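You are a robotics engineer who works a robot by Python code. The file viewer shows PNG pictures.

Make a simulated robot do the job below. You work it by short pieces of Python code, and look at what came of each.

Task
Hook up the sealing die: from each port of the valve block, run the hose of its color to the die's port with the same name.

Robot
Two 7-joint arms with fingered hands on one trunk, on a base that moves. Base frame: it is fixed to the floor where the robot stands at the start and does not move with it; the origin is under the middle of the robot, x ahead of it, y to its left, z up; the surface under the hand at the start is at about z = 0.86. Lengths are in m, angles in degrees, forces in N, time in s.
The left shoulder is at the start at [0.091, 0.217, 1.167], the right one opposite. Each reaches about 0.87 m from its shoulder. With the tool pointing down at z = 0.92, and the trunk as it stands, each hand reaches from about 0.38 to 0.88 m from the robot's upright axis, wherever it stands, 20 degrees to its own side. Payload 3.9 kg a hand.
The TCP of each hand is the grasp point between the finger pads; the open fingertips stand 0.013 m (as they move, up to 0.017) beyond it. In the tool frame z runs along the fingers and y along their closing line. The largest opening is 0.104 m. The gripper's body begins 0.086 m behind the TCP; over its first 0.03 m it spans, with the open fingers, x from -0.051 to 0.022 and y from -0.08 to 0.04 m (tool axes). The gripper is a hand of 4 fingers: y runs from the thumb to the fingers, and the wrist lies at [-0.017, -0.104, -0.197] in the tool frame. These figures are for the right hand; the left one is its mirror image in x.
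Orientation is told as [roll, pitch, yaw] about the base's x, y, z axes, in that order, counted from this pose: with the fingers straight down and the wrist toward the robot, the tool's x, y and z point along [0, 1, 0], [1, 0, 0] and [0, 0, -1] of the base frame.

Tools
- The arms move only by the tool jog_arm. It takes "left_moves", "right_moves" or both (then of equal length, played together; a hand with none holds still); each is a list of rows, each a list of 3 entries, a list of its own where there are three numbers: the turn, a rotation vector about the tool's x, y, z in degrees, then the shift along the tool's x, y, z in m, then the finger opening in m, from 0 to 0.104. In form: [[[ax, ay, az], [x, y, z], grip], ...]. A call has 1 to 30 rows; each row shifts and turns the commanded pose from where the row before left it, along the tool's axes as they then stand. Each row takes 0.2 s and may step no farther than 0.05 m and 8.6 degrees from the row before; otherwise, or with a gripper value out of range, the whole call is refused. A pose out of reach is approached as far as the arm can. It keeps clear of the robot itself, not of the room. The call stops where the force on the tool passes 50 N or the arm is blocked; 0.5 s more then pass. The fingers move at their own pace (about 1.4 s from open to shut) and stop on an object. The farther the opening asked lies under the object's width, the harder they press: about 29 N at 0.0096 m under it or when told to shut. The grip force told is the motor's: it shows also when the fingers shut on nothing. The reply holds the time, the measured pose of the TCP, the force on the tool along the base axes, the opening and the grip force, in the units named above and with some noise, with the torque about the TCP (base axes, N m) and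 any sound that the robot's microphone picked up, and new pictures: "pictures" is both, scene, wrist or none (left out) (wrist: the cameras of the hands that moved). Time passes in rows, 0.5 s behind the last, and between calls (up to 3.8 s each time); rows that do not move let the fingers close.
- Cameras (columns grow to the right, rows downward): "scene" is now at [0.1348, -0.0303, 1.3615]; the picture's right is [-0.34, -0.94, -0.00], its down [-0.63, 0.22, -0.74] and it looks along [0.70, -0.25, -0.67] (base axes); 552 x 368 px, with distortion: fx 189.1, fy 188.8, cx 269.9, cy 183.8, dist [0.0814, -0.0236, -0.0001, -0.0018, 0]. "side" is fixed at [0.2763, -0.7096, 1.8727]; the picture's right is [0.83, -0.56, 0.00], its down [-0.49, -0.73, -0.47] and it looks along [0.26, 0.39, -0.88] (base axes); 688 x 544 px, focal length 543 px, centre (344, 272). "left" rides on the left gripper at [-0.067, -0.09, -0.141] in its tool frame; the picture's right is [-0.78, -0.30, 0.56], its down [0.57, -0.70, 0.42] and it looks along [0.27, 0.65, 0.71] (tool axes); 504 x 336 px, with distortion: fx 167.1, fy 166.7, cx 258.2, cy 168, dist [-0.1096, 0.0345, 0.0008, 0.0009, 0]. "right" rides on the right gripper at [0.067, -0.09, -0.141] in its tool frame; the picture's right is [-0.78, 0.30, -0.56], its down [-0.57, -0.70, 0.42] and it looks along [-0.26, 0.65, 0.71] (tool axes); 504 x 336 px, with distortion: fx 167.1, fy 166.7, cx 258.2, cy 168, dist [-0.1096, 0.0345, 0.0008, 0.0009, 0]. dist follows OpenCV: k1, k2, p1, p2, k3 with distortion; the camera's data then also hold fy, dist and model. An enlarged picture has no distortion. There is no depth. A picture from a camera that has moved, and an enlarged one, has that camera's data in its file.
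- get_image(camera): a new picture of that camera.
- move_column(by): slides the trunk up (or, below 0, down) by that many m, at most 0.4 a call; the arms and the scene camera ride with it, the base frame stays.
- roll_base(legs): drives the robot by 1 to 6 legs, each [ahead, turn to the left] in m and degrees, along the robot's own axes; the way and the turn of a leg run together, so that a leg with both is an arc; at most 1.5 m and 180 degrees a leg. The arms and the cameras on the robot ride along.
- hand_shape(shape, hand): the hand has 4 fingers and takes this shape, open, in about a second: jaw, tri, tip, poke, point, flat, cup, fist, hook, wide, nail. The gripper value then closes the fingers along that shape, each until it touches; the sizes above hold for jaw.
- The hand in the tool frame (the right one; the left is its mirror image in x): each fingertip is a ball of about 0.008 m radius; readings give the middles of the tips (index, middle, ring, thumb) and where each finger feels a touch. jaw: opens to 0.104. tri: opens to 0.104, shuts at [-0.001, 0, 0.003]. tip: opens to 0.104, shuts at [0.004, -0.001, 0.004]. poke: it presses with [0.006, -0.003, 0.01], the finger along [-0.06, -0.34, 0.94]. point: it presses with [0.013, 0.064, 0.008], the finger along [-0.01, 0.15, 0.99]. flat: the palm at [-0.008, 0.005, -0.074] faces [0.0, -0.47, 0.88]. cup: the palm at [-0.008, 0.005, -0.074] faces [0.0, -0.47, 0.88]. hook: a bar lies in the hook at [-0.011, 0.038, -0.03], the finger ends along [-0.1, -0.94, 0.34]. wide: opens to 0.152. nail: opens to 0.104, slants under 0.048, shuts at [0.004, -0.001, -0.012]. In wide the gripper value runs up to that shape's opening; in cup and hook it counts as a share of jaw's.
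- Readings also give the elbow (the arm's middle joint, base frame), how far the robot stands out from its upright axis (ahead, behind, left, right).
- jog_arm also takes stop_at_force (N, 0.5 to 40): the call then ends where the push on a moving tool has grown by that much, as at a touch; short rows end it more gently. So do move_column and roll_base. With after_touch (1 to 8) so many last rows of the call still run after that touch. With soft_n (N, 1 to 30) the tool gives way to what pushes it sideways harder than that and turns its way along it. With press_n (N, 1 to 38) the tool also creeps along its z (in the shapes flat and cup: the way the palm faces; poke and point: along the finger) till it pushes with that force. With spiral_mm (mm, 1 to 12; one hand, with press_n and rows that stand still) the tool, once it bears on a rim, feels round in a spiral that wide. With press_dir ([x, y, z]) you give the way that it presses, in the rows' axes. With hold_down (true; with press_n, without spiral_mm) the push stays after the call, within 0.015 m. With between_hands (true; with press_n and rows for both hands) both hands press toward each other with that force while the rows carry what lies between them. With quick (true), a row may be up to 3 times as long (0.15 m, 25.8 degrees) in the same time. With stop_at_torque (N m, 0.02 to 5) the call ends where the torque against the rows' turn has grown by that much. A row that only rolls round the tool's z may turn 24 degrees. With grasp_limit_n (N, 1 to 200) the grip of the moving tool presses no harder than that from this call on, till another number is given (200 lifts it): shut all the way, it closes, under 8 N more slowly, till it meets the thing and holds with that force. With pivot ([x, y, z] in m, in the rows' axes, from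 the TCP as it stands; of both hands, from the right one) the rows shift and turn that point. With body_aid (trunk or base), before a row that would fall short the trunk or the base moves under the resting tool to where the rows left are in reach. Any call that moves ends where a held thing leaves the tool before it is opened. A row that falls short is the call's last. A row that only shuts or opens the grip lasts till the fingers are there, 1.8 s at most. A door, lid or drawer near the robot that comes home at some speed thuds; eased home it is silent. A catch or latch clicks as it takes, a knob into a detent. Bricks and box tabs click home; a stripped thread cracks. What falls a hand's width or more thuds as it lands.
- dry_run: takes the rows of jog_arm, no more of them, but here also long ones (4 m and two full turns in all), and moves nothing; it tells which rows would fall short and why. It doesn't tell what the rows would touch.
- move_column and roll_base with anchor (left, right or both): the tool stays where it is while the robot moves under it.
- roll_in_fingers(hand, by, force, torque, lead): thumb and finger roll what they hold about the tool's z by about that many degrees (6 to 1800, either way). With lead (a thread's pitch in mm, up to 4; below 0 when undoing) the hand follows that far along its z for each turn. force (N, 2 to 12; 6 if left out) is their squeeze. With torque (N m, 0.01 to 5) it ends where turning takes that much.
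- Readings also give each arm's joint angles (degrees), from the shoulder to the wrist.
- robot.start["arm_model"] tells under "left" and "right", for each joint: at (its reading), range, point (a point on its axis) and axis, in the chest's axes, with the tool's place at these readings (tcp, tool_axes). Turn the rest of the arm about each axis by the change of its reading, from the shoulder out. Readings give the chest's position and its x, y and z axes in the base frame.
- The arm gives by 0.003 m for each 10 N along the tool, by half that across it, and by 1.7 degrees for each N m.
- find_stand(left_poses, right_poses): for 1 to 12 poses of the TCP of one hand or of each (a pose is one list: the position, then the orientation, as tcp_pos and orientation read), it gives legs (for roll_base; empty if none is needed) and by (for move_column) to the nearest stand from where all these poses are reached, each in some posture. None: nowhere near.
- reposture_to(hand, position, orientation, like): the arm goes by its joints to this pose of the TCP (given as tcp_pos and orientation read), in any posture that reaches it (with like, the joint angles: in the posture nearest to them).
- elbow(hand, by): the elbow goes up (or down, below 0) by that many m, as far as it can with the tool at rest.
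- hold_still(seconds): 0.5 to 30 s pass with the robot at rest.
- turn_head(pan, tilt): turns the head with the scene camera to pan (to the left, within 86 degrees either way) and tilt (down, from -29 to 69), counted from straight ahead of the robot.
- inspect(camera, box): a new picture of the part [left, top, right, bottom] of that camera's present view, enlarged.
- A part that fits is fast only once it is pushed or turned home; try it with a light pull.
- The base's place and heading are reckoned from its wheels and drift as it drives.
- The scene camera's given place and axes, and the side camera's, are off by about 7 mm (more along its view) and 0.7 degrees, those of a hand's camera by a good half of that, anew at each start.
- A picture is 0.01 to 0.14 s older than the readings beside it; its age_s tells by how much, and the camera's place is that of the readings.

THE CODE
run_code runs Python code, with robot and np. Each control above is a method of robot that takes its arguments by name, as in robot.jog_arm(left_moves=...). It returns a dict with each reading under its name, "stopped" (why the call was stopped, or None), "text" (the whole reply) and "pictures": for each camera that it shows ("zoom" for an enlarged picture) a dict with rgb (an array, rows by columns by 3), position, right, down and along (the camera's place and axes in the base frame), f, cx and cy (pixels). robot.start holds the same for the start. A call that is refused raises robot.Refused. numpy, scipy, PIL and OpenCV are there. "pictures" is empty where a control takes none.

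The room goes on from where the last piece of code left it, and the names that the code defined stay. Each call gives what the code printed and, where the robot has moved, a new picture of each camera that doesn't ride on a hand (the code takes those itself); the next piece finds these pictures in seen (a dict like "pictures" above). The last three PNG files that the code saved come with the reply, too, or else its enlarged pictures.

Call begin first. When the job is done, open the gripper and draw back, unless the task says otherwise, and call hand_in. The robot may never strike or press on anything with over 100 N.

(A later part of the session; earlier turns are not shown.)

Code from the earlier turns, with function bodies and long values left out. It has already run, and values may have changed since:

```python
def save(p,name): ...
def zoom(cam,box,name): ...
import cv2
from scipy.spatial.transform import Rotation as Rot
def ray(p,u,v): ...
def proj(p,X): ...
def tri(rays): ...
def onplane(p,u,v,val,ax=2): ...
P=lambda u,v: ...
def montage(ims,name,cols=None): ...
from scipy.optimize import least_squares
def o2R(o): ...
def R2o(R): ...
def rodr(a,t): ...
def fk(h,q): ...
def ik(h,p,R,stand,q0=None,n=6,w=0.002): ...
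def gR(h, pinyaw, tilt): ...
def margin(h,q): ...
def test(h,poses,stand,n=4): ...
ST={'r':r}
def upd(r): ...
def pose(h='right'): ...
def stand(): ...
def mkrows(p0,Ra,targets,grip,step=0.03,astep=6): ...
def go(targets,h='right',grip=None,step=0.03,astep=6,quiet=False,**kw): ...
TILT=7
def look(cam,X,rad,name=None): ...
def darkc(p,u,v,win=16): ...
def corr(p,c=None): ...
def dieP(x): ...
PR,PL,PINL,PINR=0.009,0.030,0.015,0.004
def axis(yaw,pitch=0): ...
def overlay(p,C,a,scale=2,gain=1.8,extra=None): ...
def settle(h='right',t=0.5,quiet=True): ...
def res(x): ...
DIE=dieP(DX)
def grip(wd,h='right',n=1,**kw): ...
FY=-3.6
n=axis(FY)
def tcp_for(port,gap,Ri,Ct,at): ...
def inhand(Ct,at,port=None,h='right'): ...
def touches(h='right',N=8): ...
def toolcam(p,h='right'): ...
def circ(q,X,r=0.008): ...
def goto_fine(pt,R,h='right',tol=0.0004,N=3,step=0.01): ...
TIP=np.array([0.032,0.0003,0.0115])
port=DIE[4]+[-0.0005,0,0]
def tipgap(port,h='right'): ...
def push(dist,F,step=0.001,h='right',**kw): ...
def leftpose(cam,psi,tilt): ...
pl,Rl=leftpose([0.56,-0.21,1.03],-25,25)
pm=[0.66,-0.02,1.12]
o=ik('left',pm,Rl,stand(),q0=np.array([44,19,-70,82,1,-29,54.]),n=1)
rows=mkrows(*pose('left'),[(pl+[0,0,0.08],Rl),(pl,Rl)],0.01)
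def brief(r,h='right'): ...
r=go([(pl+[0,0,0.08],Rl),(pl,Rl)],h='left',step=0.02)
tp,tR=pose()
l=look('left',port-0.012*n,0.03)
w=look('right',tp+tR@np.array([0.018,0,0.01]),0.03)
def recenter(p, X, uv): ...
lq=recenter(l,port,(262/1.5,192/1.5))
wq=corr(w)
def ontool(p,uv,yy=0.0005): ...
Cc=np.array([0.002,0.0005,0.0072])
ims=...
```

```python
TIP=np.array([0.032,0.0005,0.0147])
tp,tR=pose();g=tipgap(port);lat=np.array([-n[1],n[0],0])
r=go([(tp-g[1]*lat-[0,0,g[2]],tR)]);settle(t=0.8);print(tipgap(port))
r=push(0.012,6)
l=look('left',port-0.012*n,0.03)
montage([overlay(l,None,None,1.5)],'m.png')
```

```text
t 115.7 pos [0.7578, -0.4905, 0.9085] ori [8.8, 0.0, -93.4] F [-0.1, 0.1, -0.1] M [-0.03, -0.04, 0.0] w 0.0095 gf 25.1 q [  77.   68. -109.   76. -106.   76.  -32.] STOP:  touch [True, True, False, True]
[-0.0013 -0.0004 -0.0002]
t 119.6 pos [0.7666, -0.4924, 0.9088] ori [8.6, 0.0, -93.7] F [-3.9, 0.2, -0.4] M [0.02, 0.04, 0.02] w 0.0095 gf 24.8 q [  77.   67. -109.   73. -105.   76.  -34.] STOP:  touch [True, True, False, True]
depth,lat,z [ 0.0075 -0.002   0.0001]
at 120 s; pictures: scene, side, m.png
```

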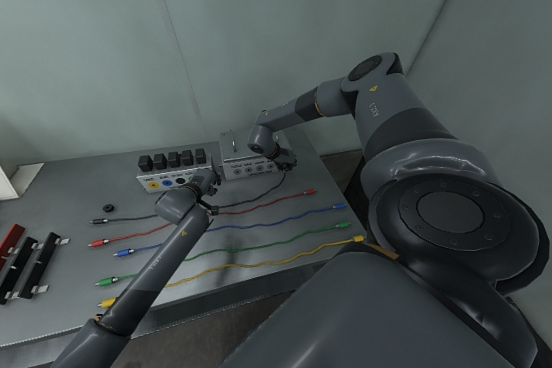

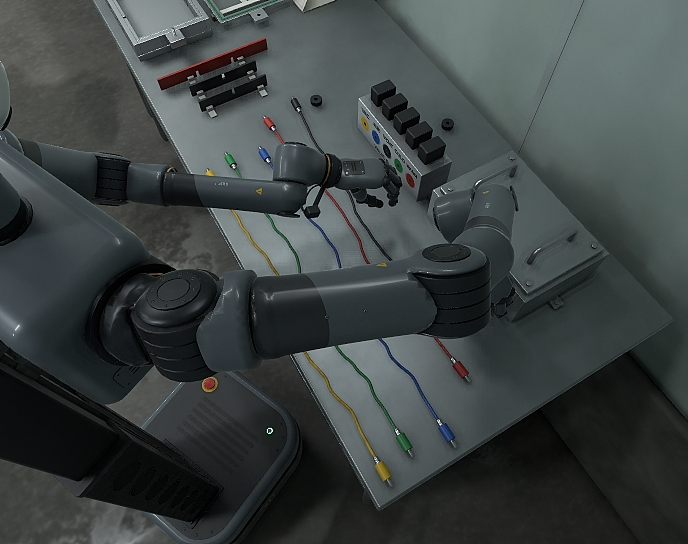

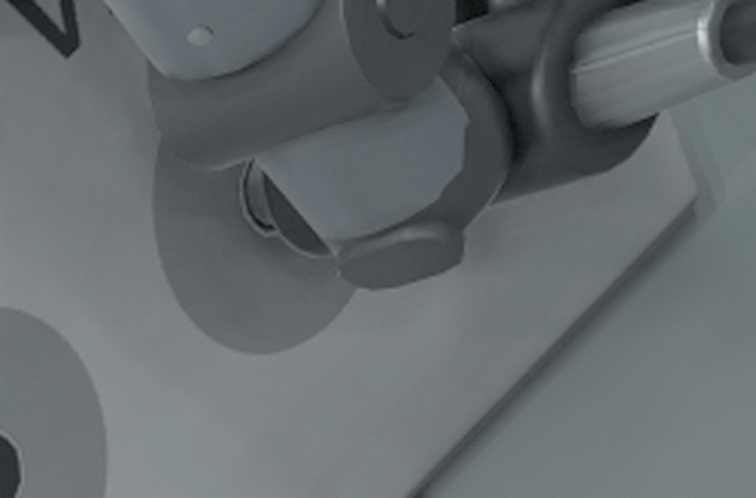

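```python
r=push(0.012,18)
print(r['text'][-400:])
settle(t=0.8,quiet=False);print(tipgap(port))
l=look('left',port-0.012*n,0.03)
montage([overlay(l,None,None,1.5)],'m.png')
```

```text
t 122.5 pos [0.774, -0.4937, 0.9092] ori [8.3, -0.2, -93.7] F [-14.2, 0.7, 0.5] M [0.0, 0.07, -0.06] w 0.0096 gf 25.0 q [  76.   66. -108.   70. -104.   76.  -36.] STOP:  touch [True, True, False, True]
   heard snap
depth,lat,z [ 0.0149 -0.0029  0.0003]
ow: [0.5306, -0.544, 1.3155]
right joints allow a turn about the tool's z of: [360.0, -200.0]
trunk travel left (down, up): [-0.752, 0.188]
robot x, y, heading: [0.1043, -0.2533, 20.2]
stands out: [0.647, 0.243, 0.302, 0.506]
chest position: [0.1022, -0.2514, 1.3009]
chest axes: [[0.9377, 0.3475, 0.0017], [-0.3475, 0.9377, -0.0007], [-0.0018, 0.0001, 1.0]]
head pan, tilt: [-37.9, 50.0]
heard: snap
t 123.3 pos [0.774, -0.4937, 0.9092] ori [8.4, -0.2, -93.7] F [-13.45, 0.93, -0.25] M [0.02, 0.04, 0.0] w 0.0096 gf 24.6 q [  76.   66. -108.   70. -104.   76.  -36.] STOP:  touch [True, True, False, True]
[ 0.0149 -0.0029  0.0004]
at 123 s; pictures: scene, side, m.png
```

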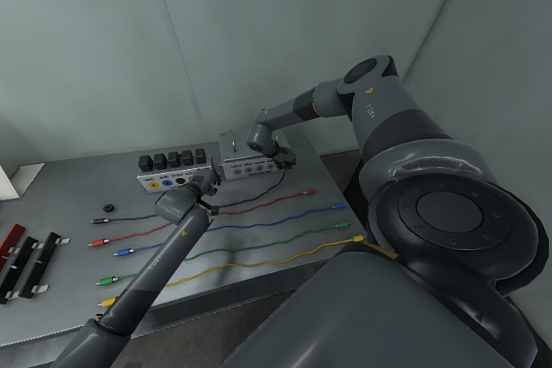

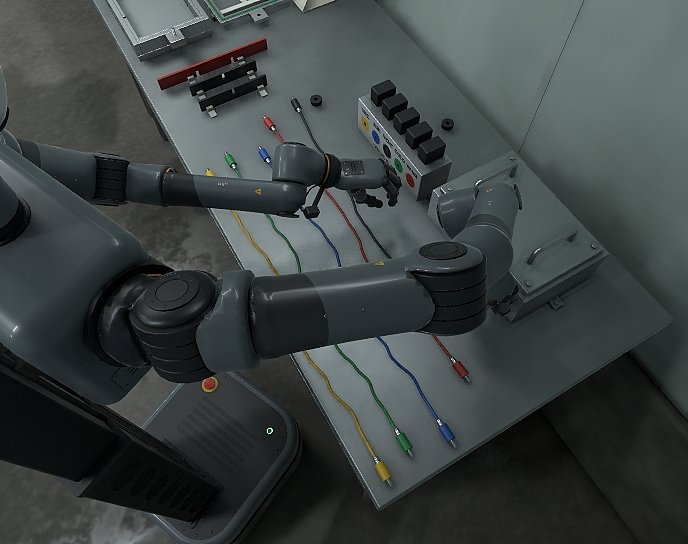

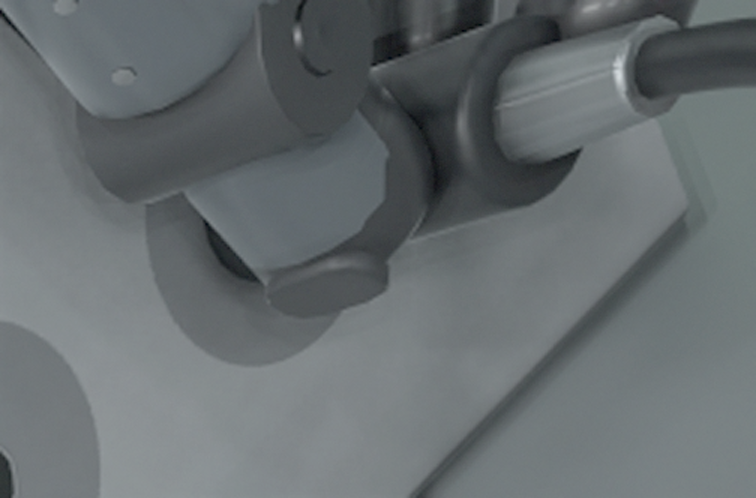

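```python
def relax_and_tug(h='right'):
    for i in range(6):
        r=settle(h,0.6);f=np.array(r[h+'_mean force'])@n
        if f>-2: break
        tp,tR=pose(h);go([(tp-n*min(0.003,max(0.001,-f/4500)),tR)],h=h,quiet=True,step=0.001)
    print('relaxed',f,tipgap(port,h))
    r=push(-0.004,3,step=0.0005,h=h)
    r=settle(h,0.6);f=np.array(r[h+'_mean force'])@n;print('pull',f,r.get('heard'))
    return f
f=relax_and_tug()
```

```text
relaxed -1.6762556460854252 [0.014  0.     0.0003]
t 130.9 pos [0.7729, -0.4911, 0.9091] ori [8.7, 0.0, -93.3] F [1.7, 1.6, -1.0] M [-0.01, 0.0, 0.09] w 0.0104 gf 24.9 q [  77.   67. -108.   72. -105.   76.  -35.] STOP: stopped in row 7 (right hand): the force on the tool changed by as muc touch [True, True, False, True]
depth,lat,z [ 0.0137 -0.0001  0.0005]
pull 1.0398292225741268 None
at 132 s; pictures: scene, side
```

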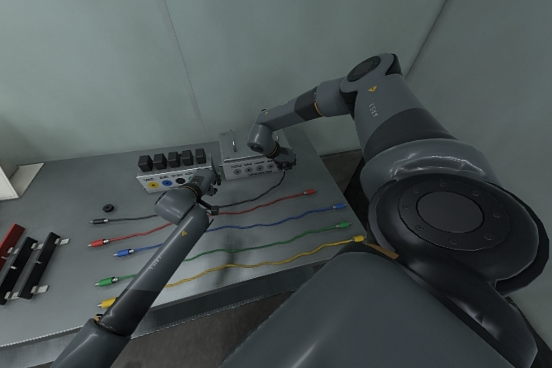

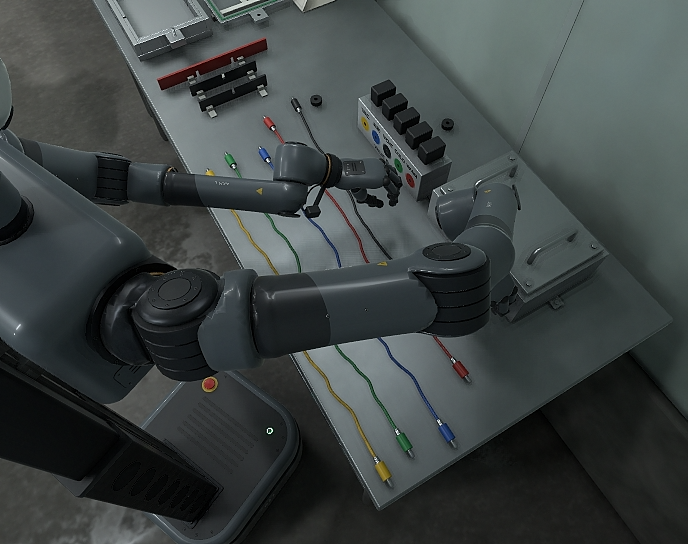

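```python
r=push(-0.003,3,step=0.0005)
r=settle(t=0.6,quiet=False);print(tipgap(port))
tp,tR=pose();r=go([(tp+n*0.0012,tR)],step=0.0006)
r=grip(0.028,n=2)
tp,tR=pose();r=go([(tp-n*0.004+[0,0,0.012],tR),(tp-n*0.015+[0,0,0.03],tR),(tp-n*0.06+[0,0,0.05],tR)],step=0.008)
settle(t=1.5)
l=look('left',port-0.012*n,0.03);w=look('right',port-0.015*n,0.035)
montage([overlay(l,None,None,1.5),overlay(w,port-n*0.0155,n,1.5)],'m.png')
```

```text
t 132.9 pos [0.7729, -0.4907, 0.9089] ori [8.8, -0.1, -93.6] F [2.4, 0.9, 0.2] M [0.02, -0.01, 0.04] w 0.01 gf 24.8 q [  77.   66. -108.   72. -105.   76.  -34.] STOP: stopped in row 5 (right hand): the force on the tool changed by as muc touch [True, True, False, True]
depth,lat,z [0.0137 0.0001 0.0003]
t 133.5 pos [0.7729, -0.4907, 0.9089] ori [8.9, -0.1, -93.6] F [1.76, 1.51, 0.1] M [0.04, -0.02, 0.02] w 0.01 gf 25.0 q [  77.   66. -108.   72. -105.   76.  -34.] STOP:  touch [True, True, False, True]
[0.0137 0.0001 0.0004]
t 134.5 pos [0.7732, -0.4909, 0.9089] ori [8.7, -0.1, -93.5] F [-0.7, 2.1, 0.2] M [0.01, -0.01, 0.01] w 0.01 gf 24.4 q [  76.   66. -108.   72. -105.   76.  -35.] STOP:  touch [True, True, False, True]
t 136.0 pos [0.7729, -0.4928, 0.9095] ori [8.7, -0.1, -93.6] F [-0.31, 0.9, 0.5] M [-0.01, 0.0, -0.01] w 0.0303 gf 0.1 q [  76.   66. -108.   72. -105.   76.  -35.] STOP:  touch []
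t 138.9 pos [0.7132, -0.489, 0.9599] ori [8.8, -0.1, -93.5] F [0.6, 0.3, 0.1] M [-0.02, 0.02, 0.01] w 0.0303 gf 0.0 q [  83.   78. -109.   92. -108.   83.  -28.] STOP:  touch []
at 140 s; pictures: scene, side, m.png
```

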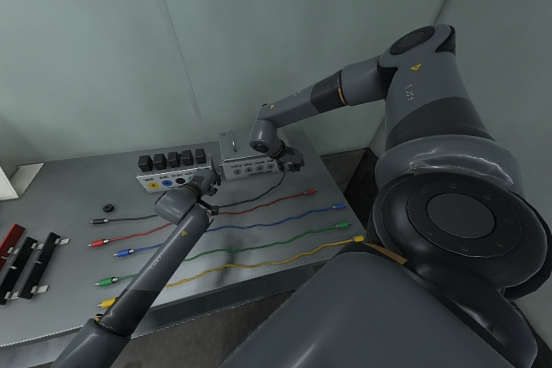

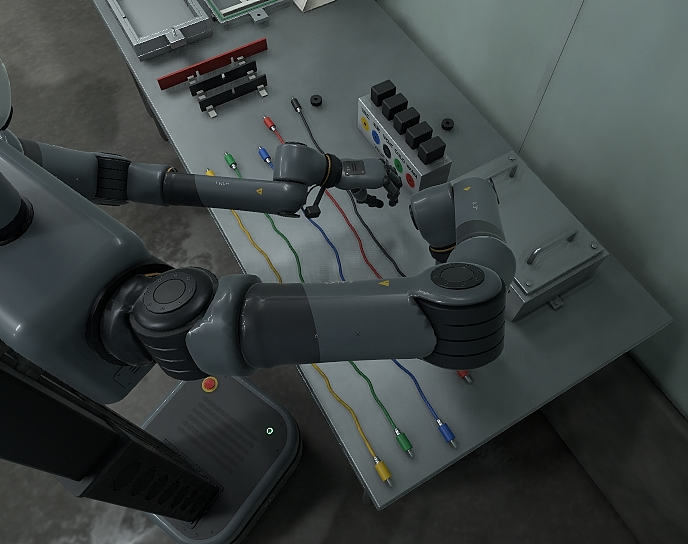

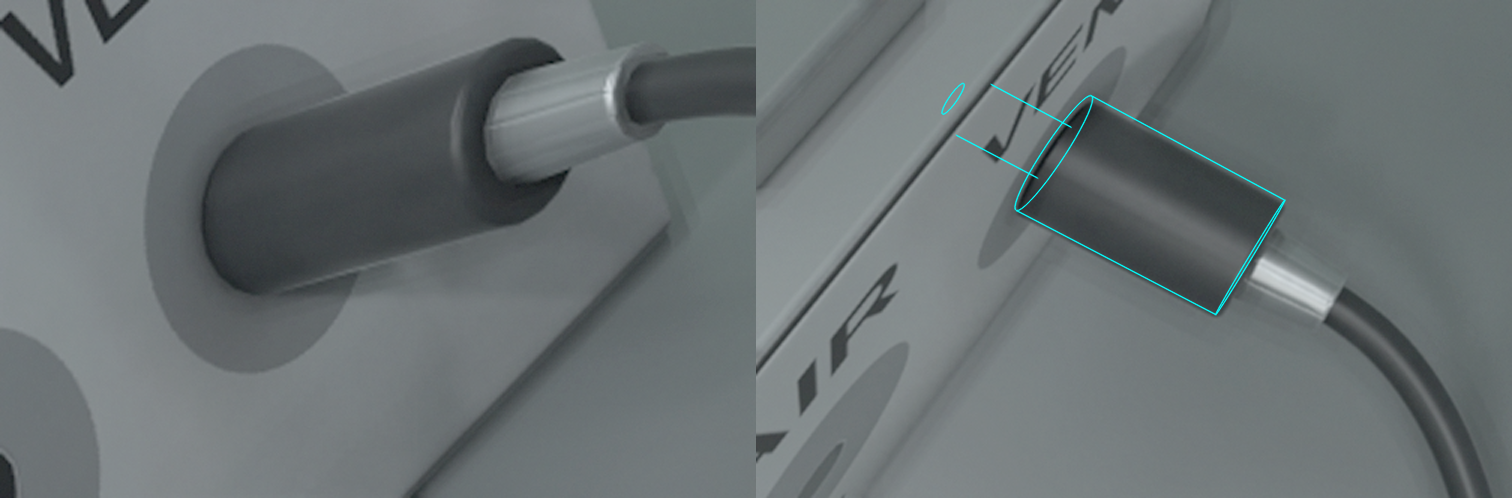

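```python
ZP=0.8686
def cmask(rgb,col):
    f=cv2.GaussianBlur(rgb.astype(np.float32),(0,0),1.0)+4;r_,g_,b_=f[...,0],f[...,1],f[...,2];s=r_+g_+b_
    if col=='red': v=(r_-np.maximum(g_,b_))/s;t=0.10
    if col=='blue': v=(b_-np.maximum(r_,g_))/s;t=0.06
    if col=='green': v=(g_-np.maximum(r_,b_))/s;t=0.055
    if col=='yellow': v=(np.minimum(r_,g_)-b_)/s;t=0.10
    if col=='black': v=-s/3;t=-38
    return (v>t).astype(np.uint8)
TH=np.linspace(0,2*np.pi,48,endpoint=False)[:,None]
def hull(q,C,a):
    e1=np.cross(a,[0.1,0.9,0.4] if abs(a[1])<0.6 else [0.9,0.1,0.4]);e1/=np.linalg.norm(e1);e2=np.cross(a,e1)
    ring=np.cos(TH)*e1+np.sin(TH)*e2
    P=np.vstack([C+a*s+rr*ring for s,rr in [(-PL/2,PR-0.0007),(-PL/2+0.0007,PR),(PL/2-0.0007,PR),(PL/2,PR-0.0007)]])
    uv=proj(q,P);return uv[cv2.convexHull(uv.astype(np.float32),returnPoints=False)[:,0]]
def sdist(H,pts):
    e=np.roll(H,-1,0)-H;L=np.linalg.norm(e,axis=1);k=L>1e-6;e=e[k]/L[k,None];H=H[k]
    nn=np.stack([e[:,1],-e[:,0]],1);c=H.mean(0);sg=np.sign(((H-c)*nn).sum(1));nn*=sg[:,None]
    return (pts@nn.T-(H*nn).sum(1)).max(1)
def blob(p,col,uv):
    m=cv2.morphologyEx(cmask(p['rgb'],col),cv2.MORPH_OPEN,np.ones((3,3),np.uint8))
    m=cv2.morphologyEx(m,cv2.MORPH_CLOSE,np.ones((5,5),np.uint8))
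    nn,lab,st,c=cv2.connectedComponentsWithStats(m)
    dt=cv2.distanceTransform(m,cv2.DIST_L2,3)
    sc=[dt[lab==k].max()-0.03*np.linalg.norm(c[k]-uv) for k in range(1,nn)];k=1+int(np.argmax(sc))
    cs=cv2.findContours((lab==k).astype(np.uint8),cv2.RETR_EXTERNAL,cv2.CHAIN_APPROX_NONE)[0]
    return max(cs,key=len)[:,0].astype(float),c[k]
def asym(d,s=1.5): return np.where(d>0,d/np.sqrt(1+np.abs(d)/(4*s)),d/np.sqrt(1+(d/s)**2))
def fit_table(p,col,C0,yaw0):
    q=corr(p);pts,c=blob(p,col,proj(q,C0)[0]);C1=onplane(q,*c,ZP);best=None
    for dy in (0,-20,20):
        f=lambda x:asym(sdist(hull(q,np.array([x[0]/1000,x[1]/1000,ZP]),axis(x[2])),pts)+0.5)
        o=least_squares(f,[C1[0]*1000,C1[1]*1000,yaw0+dy],diff_step=None,jac='3-point',x_scale=[1,1,3])
        if best is None or o.cost<best.cost: best=o
    x=best.x;print('table fit',x,'rms',np.sqrt(np.mean(best.fun**2)))
    return np.array([x[0]/1000,x[1]/1000,ZP]),x[2],pts
def dots(im,pts,s):
    for u in pts[::3]: cv2.circle(im,(int((u[0]+.5)*s),int((u[1]+.5)*s)),1,(255,255,0),-1)
    return im
def hover(col,C,yaw,via=(),z=0.915,op=0.040):
    Rg=gR('right',yaw,TILT);pg=C-0.0035*axis(yaw)
    # a little toward the fingers' side so that the thumb does not hide the plug
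    side=-Rg[:,1]*0.012
    go(list(via)+[([pg[0]+side[0],pg[1]+side[1],z],Rg)],grip=op,step=0.02,astep=5);settle(t=1.5)
    w=look('right',C,0.045)
    C,yaw,pts=fit_table(w,col,C,yaw)
    return C,yaw,dots(overlay(w,C,axis(yaw),1.4),pts,1.4)
TILT=6
PLD={'red':np.array([0.638,-0.566,ZP]),'blue':np.array([0.540,-0.643,ZP]),'green':np.array([0.467,-0.614,ZP]),'yellow':np.array([0.407,-0.632,ZP])}
def leftto(port,dz=0.0):
    pl_,Rl_=leftpose(port+[-0.233,0.283,0.131+dz],-25,25);return go([(pl_,Rl_)],h='left',step=0.02)
leftto(DIE[2])
C,yaw,im=hover('red',PLD['red'],-94,via=[([0.66,-0.55,0.96],gR('right',-60,TILT))])
montage([im],'m.png')
```

```text
t 141.8 pos [0.7215, -0.1097, 0.9417] ori [0.1, -25.0, -25.0] F [0.6, 0.4, 0.2] M [0.0, -0.04, 0.0] w 0.0103 gf 0.0 q [ 35.  24. -55.  87.  20. -28.  24.] STOP:  touch []
t 145.9 pos [0.6514, -0.562, 0.9151] ori [6.0, -0.1, 175.5] F [-0.6, -0.8, 0.5] M [0.0, 0.0, -0.06] w 0.041 gf 0.1 q [  64.   78. -105.   63.  -59.   89.   14.] STOP:  touch []
table fit [ 643.0754 -567.8451  -84.684 ] rms 2.7734433387060573
at 147 s; pictures: scene, side, m.png
```

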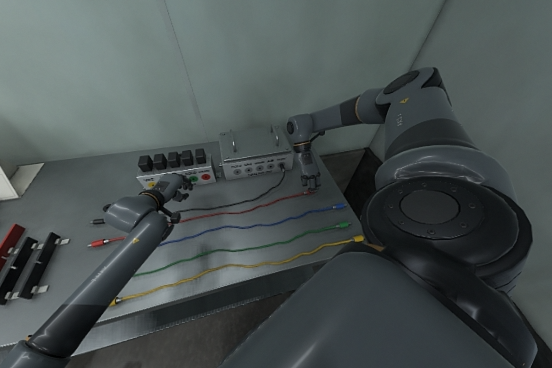

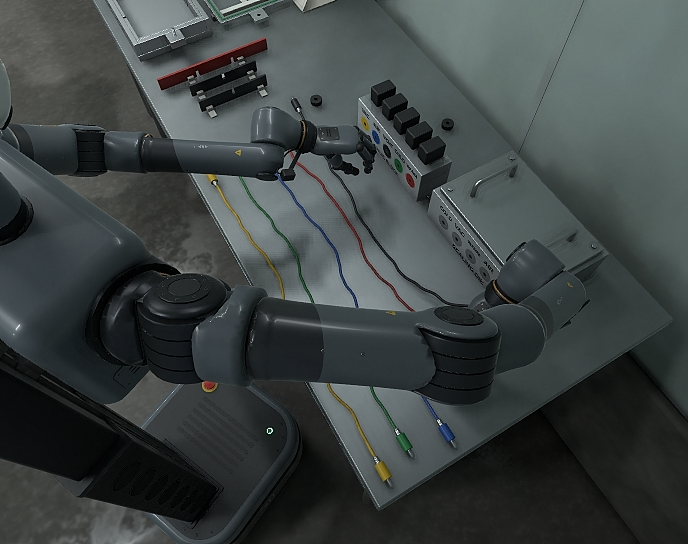

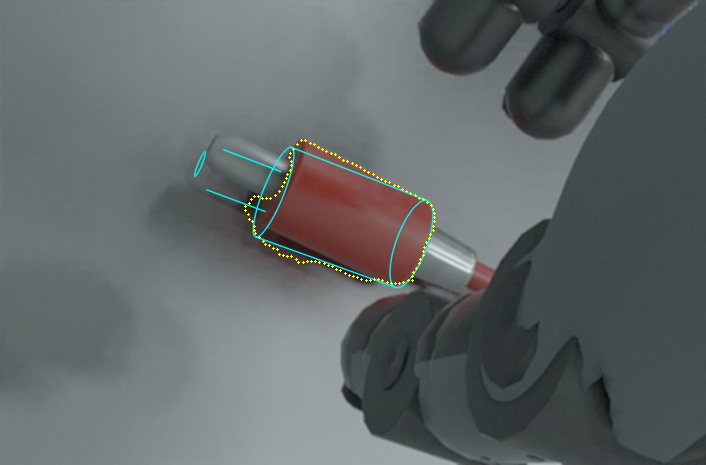

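```python
def cmask(rgb,col):
    f=cv2.GaussianBlur(rgb.astype(np.float32),(0,0),1.0);r_,g_,b_=f[...,0],f[...,1],f[...,2]
    if col=='black':
        return (f.mean(2)<38).astype(np.uint8)
    v={'red':r_-np.maximum(g_,b_),'blue':b_-np.maximum(r_,g_),'green':g_-np.maximum(r_,b_),'yellow':np.minimum(r_,g_)-b_}[col]
    top=cv2.erode(v,np.ones((15,15),np.uint8)).max()
    return (v>max(6,0.33*top)).astype(np.uint8)
def asym(d,s=1.5): return d/np.sqrt(1+np.abs(d)/s)/np.where(d>0,1,np.sqrt(1+np.abs(d)/(2*s)))
w=look('right',C,0.045)
C,yaw,pts=fit_table(w,'red',C,-94)
montage([dots(overlay(w,C,axis(yaw),2),pts,2)],'m.png')
```

```text
table fit [ 641.6969 -567.0179  -90.1388] rms 0.717369816143722
at 147 s; pictures: m.png
```

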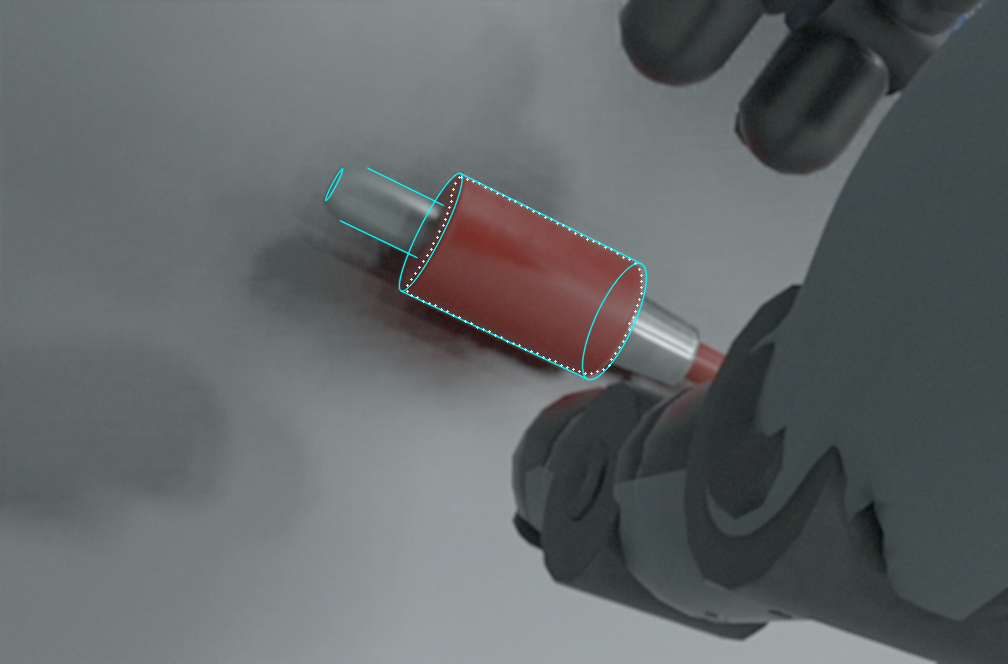

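```python
from scipy.spatial import cKDTree
def outline(q,C,a):
    v=q['position']-C;e2=v-(v@a)*a;D=np.linalg.norm(e2);e2/=D;e1=np.cross(a,e2);t0=np.arccos(PR/D)
    th=np.linspace(-t0,t0,150)[:,None];arc=PR*(np.cos(th)*e2+np.sin(th)*e1);s=np.linspace(-PL/2,PL/2,250)[:,None]
    return proj(q,np.vstack([C+a*PL/2+arc,C-a*PL/2+arc,C+a*s+arc[0],C+a*s+arc[-1]]))
def fit_hand(p,col,x0=(2.5,9.,7.),yy=0.0005,yw=0.,pts=None):
    q=corr(toolcam(p))
    CA=lambda x:(np.array([x[0]/1000,yy,x[1]/1000]),np.array([np.cos(np.radians(x[2])),np.radians(yw),np.sin(np.radians(x[2]))]))
    if pts is None: pts,c=blob(p,col,proj(q,CA(x0)[0])[0])
    best=None
    for dx,dz in [(0,0),(2,2),(-2,2),(2,-2),(-2,-2)]:
        def f(x):
            d=cKDTree(outline(q,*CA(x))).query(pts)[0];return np.r_[d/np.sqrt(1+(d/3)**2),(x[2]-x0[2])/3]
        o=least_squares(f,np.array(x0)+[dx,dz,0],x_scale=[1,1,2],diff_step=0.02)
        if best is None or o.cost<best.cost: best=o
    Cc,aa=CA(best.x);print('hand fit',best.x,'inliers',(best.fun[:-1]<1.5).mean().round(2))
    return Cc,aa,pts
def pick(C,yaw,op=0.036,fwd=0.0035,force=24):
    Rg=gR('right',yaw,TILT);pg=C-fwd*axis(yaw)
    go([([pg[0],pg[1],0.895],Rg)],grip=op,step=0.01,quiet=True);settle(t=1)
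    go([([pg[0],pg[1],0.880],Rg)],step=0.004,stop_at_force=4,quiet=True);settle(t=1)
    r=go([([pg[0],pg[1],0.871],Rg)],step=0.001,stop_at_force=2.0);settle(t=0.6)
    tp,tR=pose();print('xy err',(pg-tp)[:2])
    if tp[2]>0.878: print('TOO HIGH');return False
    grip(0.022);r=grip(0.0,grasp_limit_n=force,n=2)
    tp,tR=pose();r=go([(tp+[0,0,0.04],tR)],step=0.008)
    return r['right_width']>0.006
def measure(col):
    tp,tR=pose();w=look('right',tp+tR@np.array([0.012,0,0.01]),0.03)
    ft=np.array(ST['r']['right_fingertips']);print('tips',ft[[0,1,3]].tolist())
    Cc,aa,pts=fit_hand(w,col)
    return Cc,aa,dots(overlay(toolcam(w),Cc,aa,1.5),pts,1.5)
def stage(port,col,via=(),gap=0.025):
    global TIP
    Ri=gR('right',FY,8);TIP=np.array([0.032,0.0005,0.014])
    go(list(via)+[(port-(gap+0.02)*n-Ri@TIP+[0,0,0.008],Ri),(port-gap*n-Ri@TIP,Ri)],step=0.012,astep=4);settle(t=1.5)
    Cc,aa,im=measure(col);TIP=Cc+aa*(PL/2+PINL);print('TIP',TIP,tipgap(port))
    tp,tR=pose();w=look('right',port,0.03);l=look('left',port-0.015*n,0.035)
    return Cc,aa,[im,overlay(w,None,None,1.5,extra=[port]),overlay(l,None,None,1.5)]
ok=pick(C,yaw)
if ok:
    port=DIE[2]+[-0.0005,0,0]
    Cc,aa,ims=stage(port,'red',via=[([0.66,-0.50,0.925],gR('right',-45,7))]);montage(ims,'m.png',2)
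```

```text
t 153.8 pos [0.6414, -0.5634, 0.8744] ori [6.1, 0.2, 179.7] F [1.1, -0.1, 1.9] M [0.02, 0.0, -0.01] w 0.0343 gf 0.0 q [  60.   75. -105.   62.  -61.   85.   11.] STOP: stopped in row 9 (right hand): the force on the tool changed by as muc touch [False, True, False, False]
xy err [ 0.0001 -0.0002]
t 155.5 pos [0.6414, -0.5634, 0.8741] ori [6.3, 0.3, 179.7] F [-0.14, -0.21, 0.5] M [0.02, 0.0, -0.02] w 0.0198 gf 0.1 q [  60.   74. -105.   62.  -61.   85.   12.] STOP:  touch [False, True, False, False]
t 157.0 pos [0.6417, -0.5635, 0.8744] ori [6.1, 0.3, 179.6] F [0.02, -0.1, 1.34] M [0.0, -0.01, -0.01] w 0.0101 gf 23.7 q [  60.   74. -105.   62.  -61.   85.   11.] STOP:  touch [True, True, False, True]
t 158.6 pos [0.6413, -0.5651, 0.9131] ori [6.0, -0.2, 179.7] F [-0.1, 0.3, -0.3] M [-0.03, 0.0, 0.0] w 0.01 gf 24.5 q [  64.   79. -104.   67.  -62.   89.   13.] STOP:  touch [True, True, False, True]
t 164.2 pos [0.7401, -0.3898, 0.9095] ori [8.3, 0.0, -93.9] F [-0.6, 0.0, 0.0] M [0.04, 0.02, 0.0] w 0.0106 gf 23.7 q [  79.   57. -107.   75. -103.   84.  -24.] STOP:  touch [True, True, False, True]
tips [[0.0083, 0.0133, 0.0039], [-0.0103, 0.0133, 0.0028], [0.0004, -0.0142, 0.0036]]
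hand fit [0.6484 9.6477 6.7581] inliers 0.54
TIP [0.0304 0.0005 0.0132] [-0.0259  0.0012  0.0017]
at 166 s; pictures: scene, side, m.png
```

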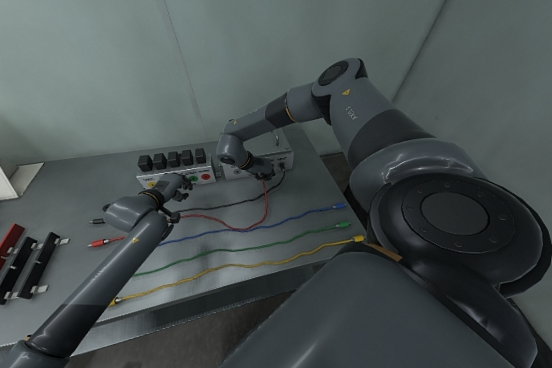

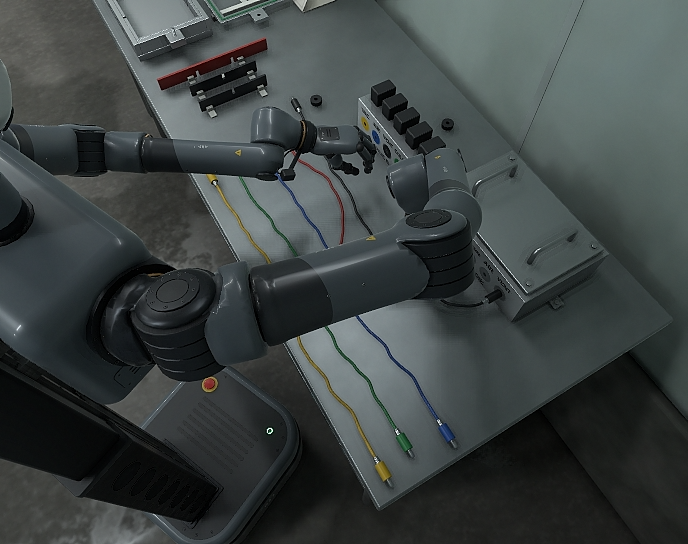

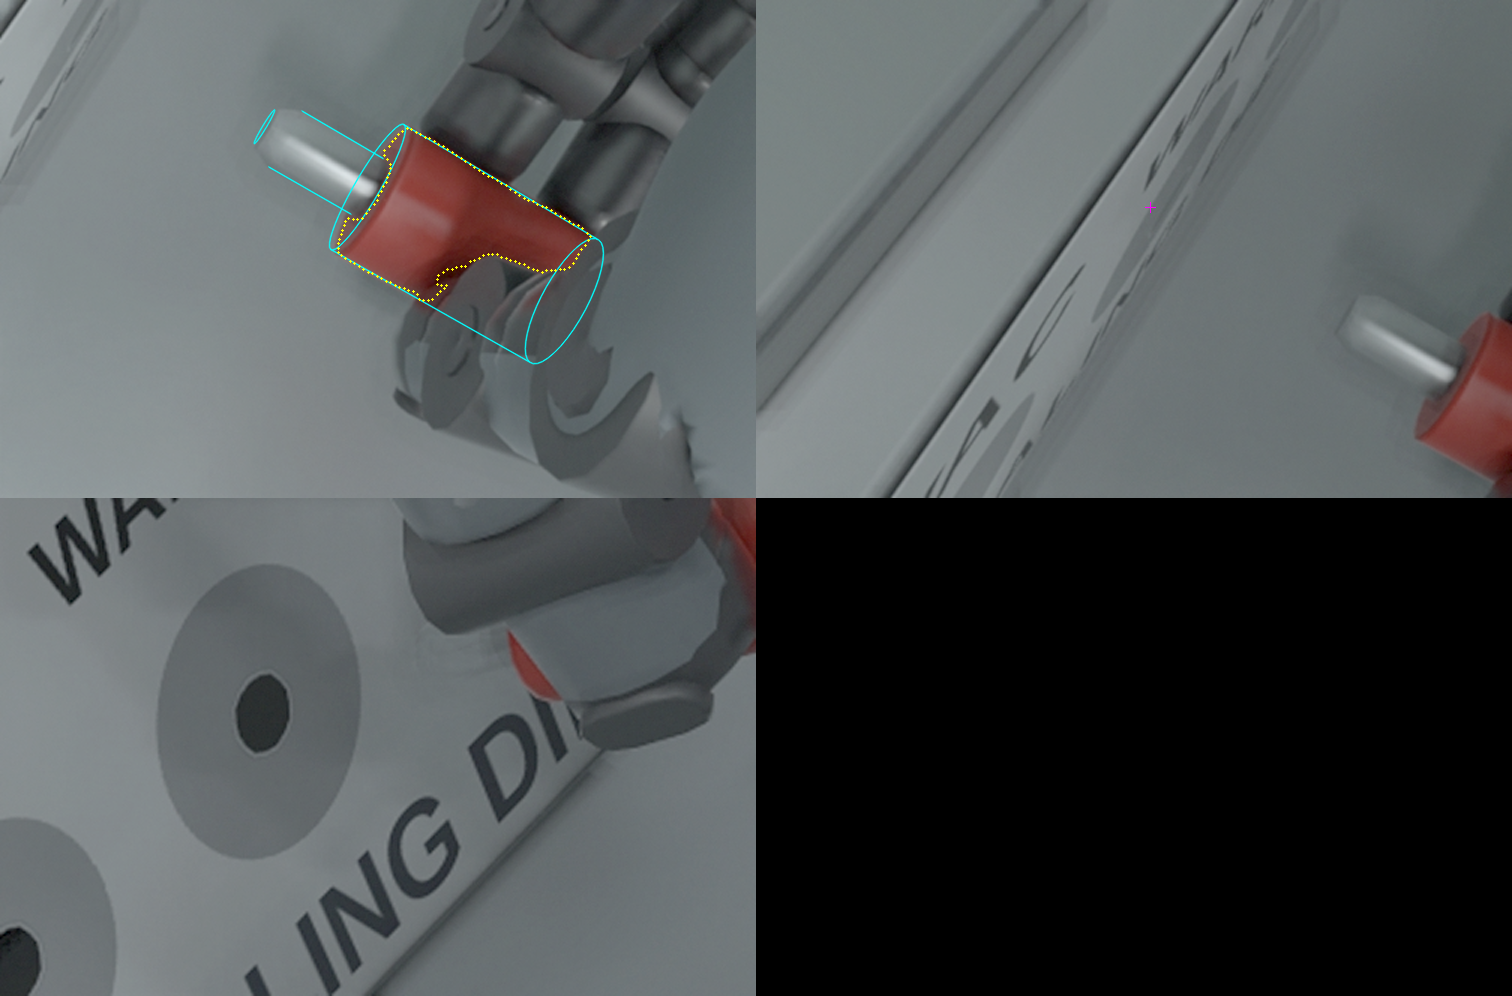

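```python
def holecenter(l,port):
    q=corr(l);uv=proj(q,port)[0]
    g=cv2.GaussianBlur(l['rgb'].astype(np.float32).mean(2),(0,0),1.5)
    rad=0.0045/np.linalg.norm(port-l['position'])*l['f']
    best=None
    for thr in (22,28,35):
        m=(g<thr).astype(np.uint8);m=cv2.morphologyEx(m,cv2.MORPH_OPEN,np.ones((7,7),np.uint8));nn,lab,st,c=cv2.connectedComponentsWithStats(m)
        for k in range(1,nn):
            A=st[k,4]/(np.pi*rad**2);d=np.linalg.norm(c[k]-uv)/rad
            if 0.35<A<1.3 and d<4.5 and st[k,4]/(st[k,2]*st[k,3])>0.65:
                if best is None or d<best[0]+0.3: best=(d,c[k])
    return best[1]
def joint(col,port,Cc,aa,l=None,huv=None):
    tp,tR=pose()
    if l is None: l=look('left',port-0.018*n,0.04)
    if huv is None: huv=holecenter(l,port)
    lq=recenter(l,port,huv)
    cam=corr(toolcam(dict(l,cam='right')))['position'];d=Cc+aa*0.015-cam;d/=d[1]
    m=cmask(l['rgb'],col);m=cv2.morphologyEx(m,cv2.MORPH_OPEN,np.ones((3,3),np.uint8))
    ys,xs=np.nonzero(m);pts=np.stack([xs,ys],1).astype(float)
    res=[]
    for s in np.arange(-0.004,0.0041,0.00025):
        H=hull(lq,tp+tR@(Cc+d*s),tR@aa);sd=sdist(H,pts);near=sd<25
        uvs=proj(lq,tp+tR@(Cc+d*s+aa*0.015))[0];fr=near&(np.linalg.norm(pts-uvs,axis=1)<0.0115/np.linalg.norm(port-l['position'])*l['f'])
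        res.append((s,np.percentile(sd[fr],98) if fr.sum()>20 else np.nan))
    res=np.array(res);k=np.nanargmin(np.abs(res[:,1]+0.8));s=res[k,0];print('shift y',s,res[::4,1].round(1))
    Cn=Cc+d*s
    return Cn,overlay(lq,tp+tR@Cn,tR@aa,1.5,extra=[port])
Cn,im=joint('red',port,Cc,aa);print(Cn)
montage([im],'m.png')
```

```text
shift y -0.0014999999999999979 [-11.3  -7.9  -3.    3.2   nan   nan   nan   nan   nan]
[ 0.0014 -0.001   0.0073]
at 166 s; pictures: m.png
```

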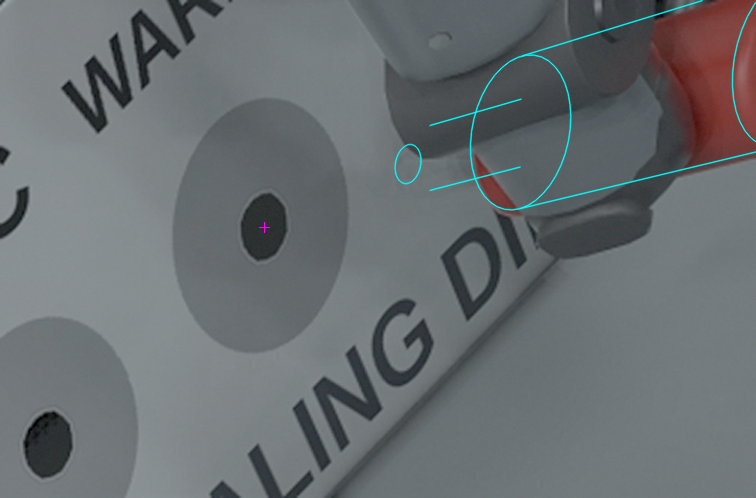

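```python
def align(port,aa,gap=0.005):
    pit=np.degrees(np.arctan2(aa[2],aa[0]));Ri=gR('right',FY,float(np.clip(pit+1,7,12)))
    go([(port-(gap+0.004)*n-Ri@TIP,Ri)],step=0.005,quiet=True);settle(t=1.5)
    for i in range(3):
        g=tipgap(port);tp,tR=pose()
        if i>0 and np.hypot(g[1],g[2])<0.0006: break
        go([(tp-g[1]*lat-[0,0,g[2]]+n*max(0.001,(-gap-g[0])),tR)],step=0.002,quiet=True);settle(t=1.0)
    print('aligned',tipgap(port))
def enter(port):
    l0=look('left',port-0.012*n,0.03)
    r=push(0.016-0.004+0.002,6);settle(t=0.6,quiet=False)
    l1=look('left',port-0.012*n,0.03)
    return [overlay(l0,None,None,1.5),overlay(l1,None,None,1.5)]
Cn=np.array([0.0012,-0.0006,0.0079]);TIP=Cn+aa*0.03;print(TIP)
align(port,aa)
montage(enter(port),'m.png')
```

```text
[ 0.031  -0.0006  0.0114]
aligned [-0.0034  0.0015 -0.0006]
t 176.4 pos [0.7741, -0.3947, 0.907] ori [7.6, 0.1, -93.6] F [-5.2, -1.6, 1.2] M [-0.03, 0.03, -0.03] w 0.0102 gf 24.1 q [  78.   53. -106.   64. -102.   82.  -32.] STOP:  touch [True, True, False, True]
depth,lat,z [ 0.008  -0.0003  0.0008]
t 177.0 pos [0.7741, -0.3947, 0.9069] ori [7.6, 0.1, -93.6] F [-5.95, -1.12, -0.03] M [-0.01, 0.01, -0.04] w 0.0102 gf 23.8 q [  78.   53. -106.   64. -102.   82.  -32.] STOP:  touch [True, True, False, True]
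at 177 s; pictures: scene, side, m.png
```

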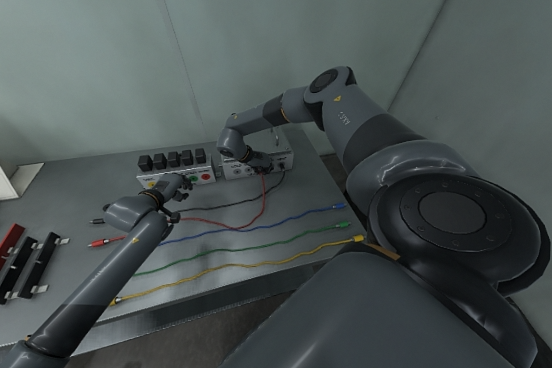

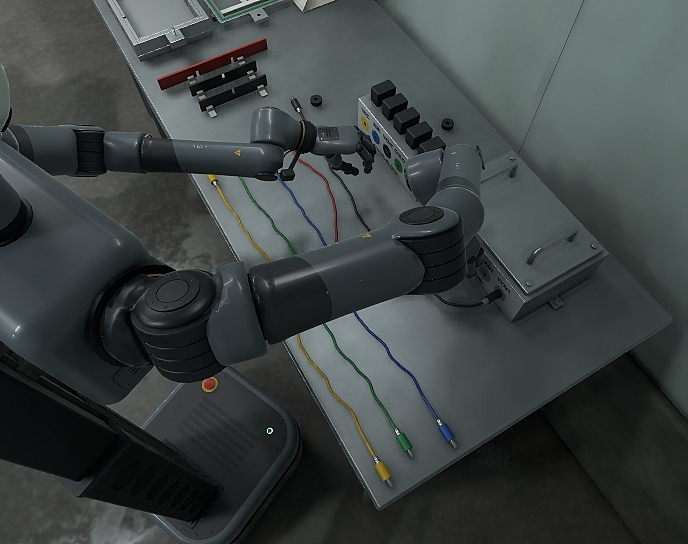

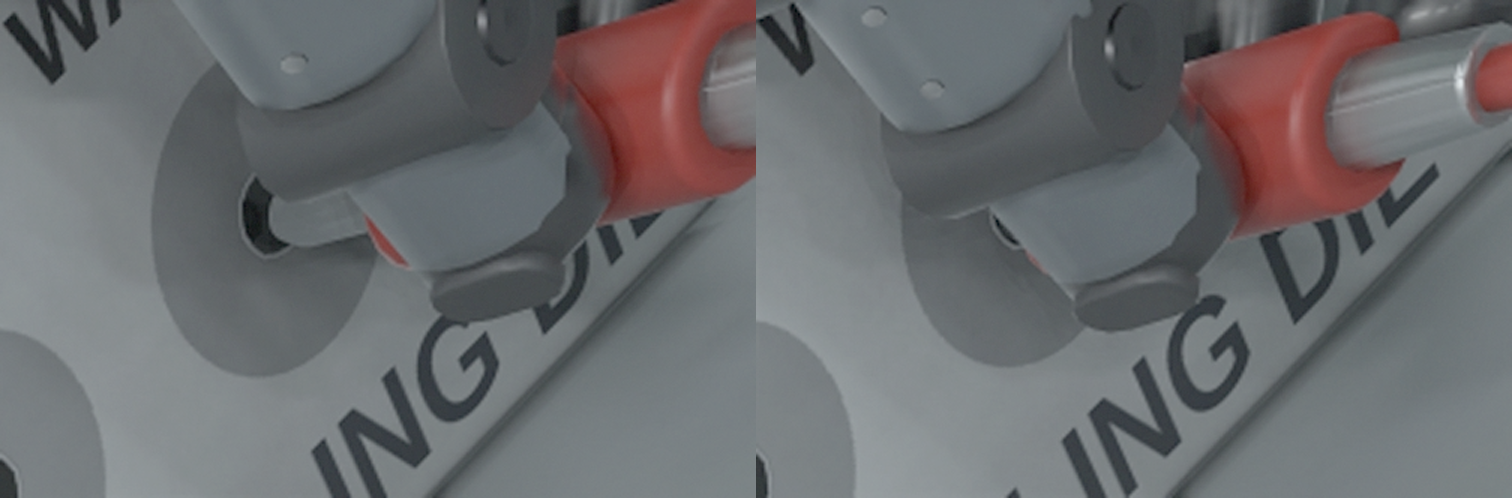

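```python
def home(F=16):
    r=push(0.014,F);s=r.get('heard');print('heard',s)
    return s is not None and 'snap' in str(s)
def finish(port):
    relax_and_tug()
    r=push(-0.003,3,step=0.0005);r=settle(t=0.6);print('pull',np.array(r['right_mean force'])@n,tipgap(port),r.get('heard'))
    tp,tR=pose();go([(tp+n*0.001,tR)],step=0.0006,quiet=True)
    grip(0.026,n=2)
    tp,tR=pose();go([(tp-n*0.004+[0,0,0.012],tR),(tp-n*0.012+[0,0,0.03],tR)],step=0.004,stop_at_force=6)
    tp,tR=pose();go([(tp-n*0.05+[0,0,0.025],tR)],step=0.01,quiet=True)
    settle(t=1.5)
    l=look('left',port-0.012*n,0.04);w=look('right',port-0.015*n,0.035)
    return [overlay(l,None,None,1.5),overlay(w,port-n*0.0155,n,1.5)]
if home(): montage(finish(port),'m.png')
```

```text
t 180.0 pos [0.7804, -0.3946, 0.9084] ori [7.3, -0.1, -93.6] F [-17.1, -1.8, 0.4] M [-0.01, 0.08, -0.05] w 0.0103 gf 24.0 q [  77.   52. -106.   61. -101.   82.  -34.] STOP:  touch [True, True, False, True]
   heard snap
depth,lat,z [0.0143 0.0001 0.002 ]
heard snap
relaxed -1.6914555118761208 [ 0.0149 -0.0004  0.0009]
t 188.7 pos [0.7804, -0.3951, 0.9067] ori [7.6, 0.1, -93.3] F [0.2, 0.1, 0.8] M [-0.01, 0.01, 0.07] w 0.0103 gf 23.6 q [  78.   53. -106.   63. -102.   82.  -33.] STOP: stopped in row 7 (right hand): the force on the tool changed by as muc touch [True, True, False, True]
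depth,lat,z [ 0.0143 -0.0002  0.0005]
pull 0.4962711332801147 None
t 190.5 pos [0.7805, -0.3953, 0.9067] ori [7.6, 0.1, -93.3] F [1.6, -0.6, 2.2] M [0.02, -0.02, -0.01] w 0.0101 gf 23.9 q [  78.   53. -106.   63. -102.   82.  -33.] STOP: stopped in row 4 (right hand): the force on the tool changed by as muc touch [True, True, False, True]
depth,lat,z [ 0.0144 -0.0004  0.0005]
pull 2.095063830191636 [ 0.0144 -0.0003  0.0006] None
t 193.1 pos [0.7819, -0.3943, 0.9065] ori [7.5, 0.0, -93.4] F [-0.29, -0.79, 0.72] M [0.01, 0.03, 0.01] w 0.0275 gf 0.1 q [  78.   53. -106.   63. -102.   82.  -33.] STOP:  touch []
t 195.4 pos [0.7691, -0.3942, 0.937] ori [7.7, 0.0, -93.3] F [0.0, -0.4, 0.2] M [0.01, 0.01, -0.01] w 0.0275 gf 0.0 q [  81.   57. -106.   70. -102.   85.  -31.] STOP:  touch []
at 199 s; pictures: scene, side, m.png
```

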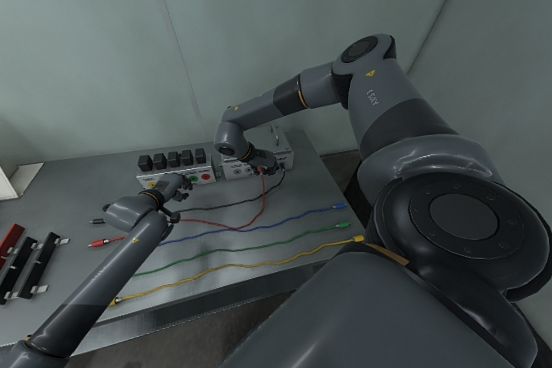

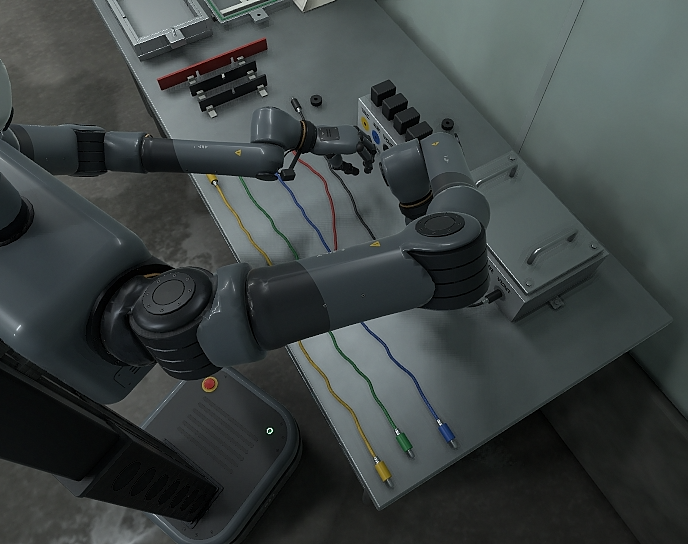

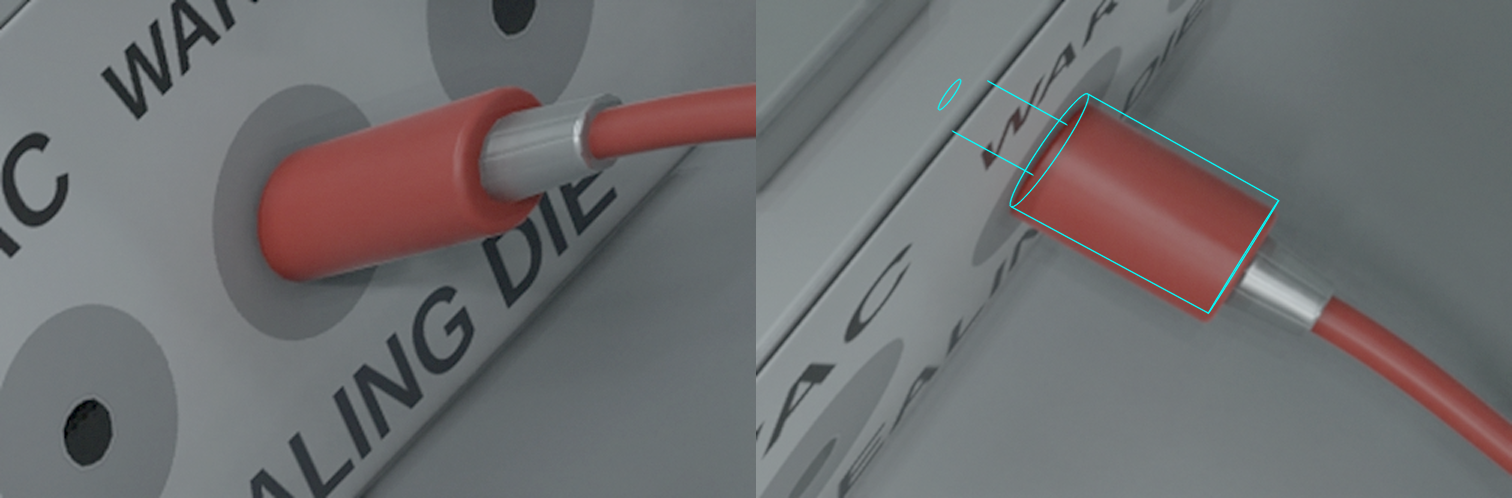

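```python
def measure(col):
    F=[];
    tp,tR=pose();w=look('right',tp+tR@np.array([0.012,0,0.01]),0.03)
    ft=np.array(ST['r']['right_fingertips']);print('tips',ft[[0,1,3]].tolist())
    yy=(ft[0,1]*0.55+ft[1,1]*0.45+ft[3,1])/2;print('yy',yy)
    Cc,aa,pts=fit_hand(w,col,yy=yy)
    return Cc,aa,dots(overlay(toolcam(w),Cc,aa,1.5),pts,1.5)
def stage(port,col,via=(),gap=0.02):
    global TIP
    Ri=gR('right',FY,8);TIP=np.array([0.032,0.0,0.012])
    go(list(via)+[(port-(gap+0.02)*n-Ri@TIP+[0,0,0.028],Ri)],step=0.012,astep=4);settle(t=0.6)
    go([(port-gap*n-Ri@TIP,Ri)],step=0.004,stop_at_force=5);settle(t=1.5)
    Cc,aa,im=measure(col);TIP=Cc+aa*(PL/2+PINL);print('TIP',TIP,tipgap(port))
    tp,tR=pose();l=look('left',port-0.018*n,0.04)
    try:
        lq=recenter(l,port,holecenter(l,port));im2=overlay(lq,tp+tR@Cc,tR@aa,1.5,extra=[port])
    except Exception as e:
        print('no hole',e);im2=overlay(l,None,None,1.5)
    return Cc,aa,[im,im2]
leftto(DIE[3])
C,yaw,im=hover('blue',PLD['blue'],-92,via=[([0.62,-0.55,0.96],gR('right',-55,TILT))])
montage([im],'m.png')
```

```text
t 199.5 pos [0.7182, -0.1588, 0.9388] ori [0.2, -24.9, -25.0] F [-1.0, 0.7, -0.6] M [0.02, -0.02, 0.0] w 0.0103 gf 0.2 q [ 33.  16. -55.  85.  13. -31.  27.] STOP:  touch []
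t 203.9 pos [0.5531, -0.6386, 0.915] ori [6.2, 0.1, 177.7] F [0.3, -0.9, 0.2] M [0.03, 0.0, 0.0] w 0.0398 gf 0.2 q [  60.   97. -108.   84.  -65.   81.   11.] STOP:  touch []
table fit [ 546.7851 -644.1734  -93.5831] rms 0.8784424677089411
at 205 s; pictures: scene, side, m.png
```

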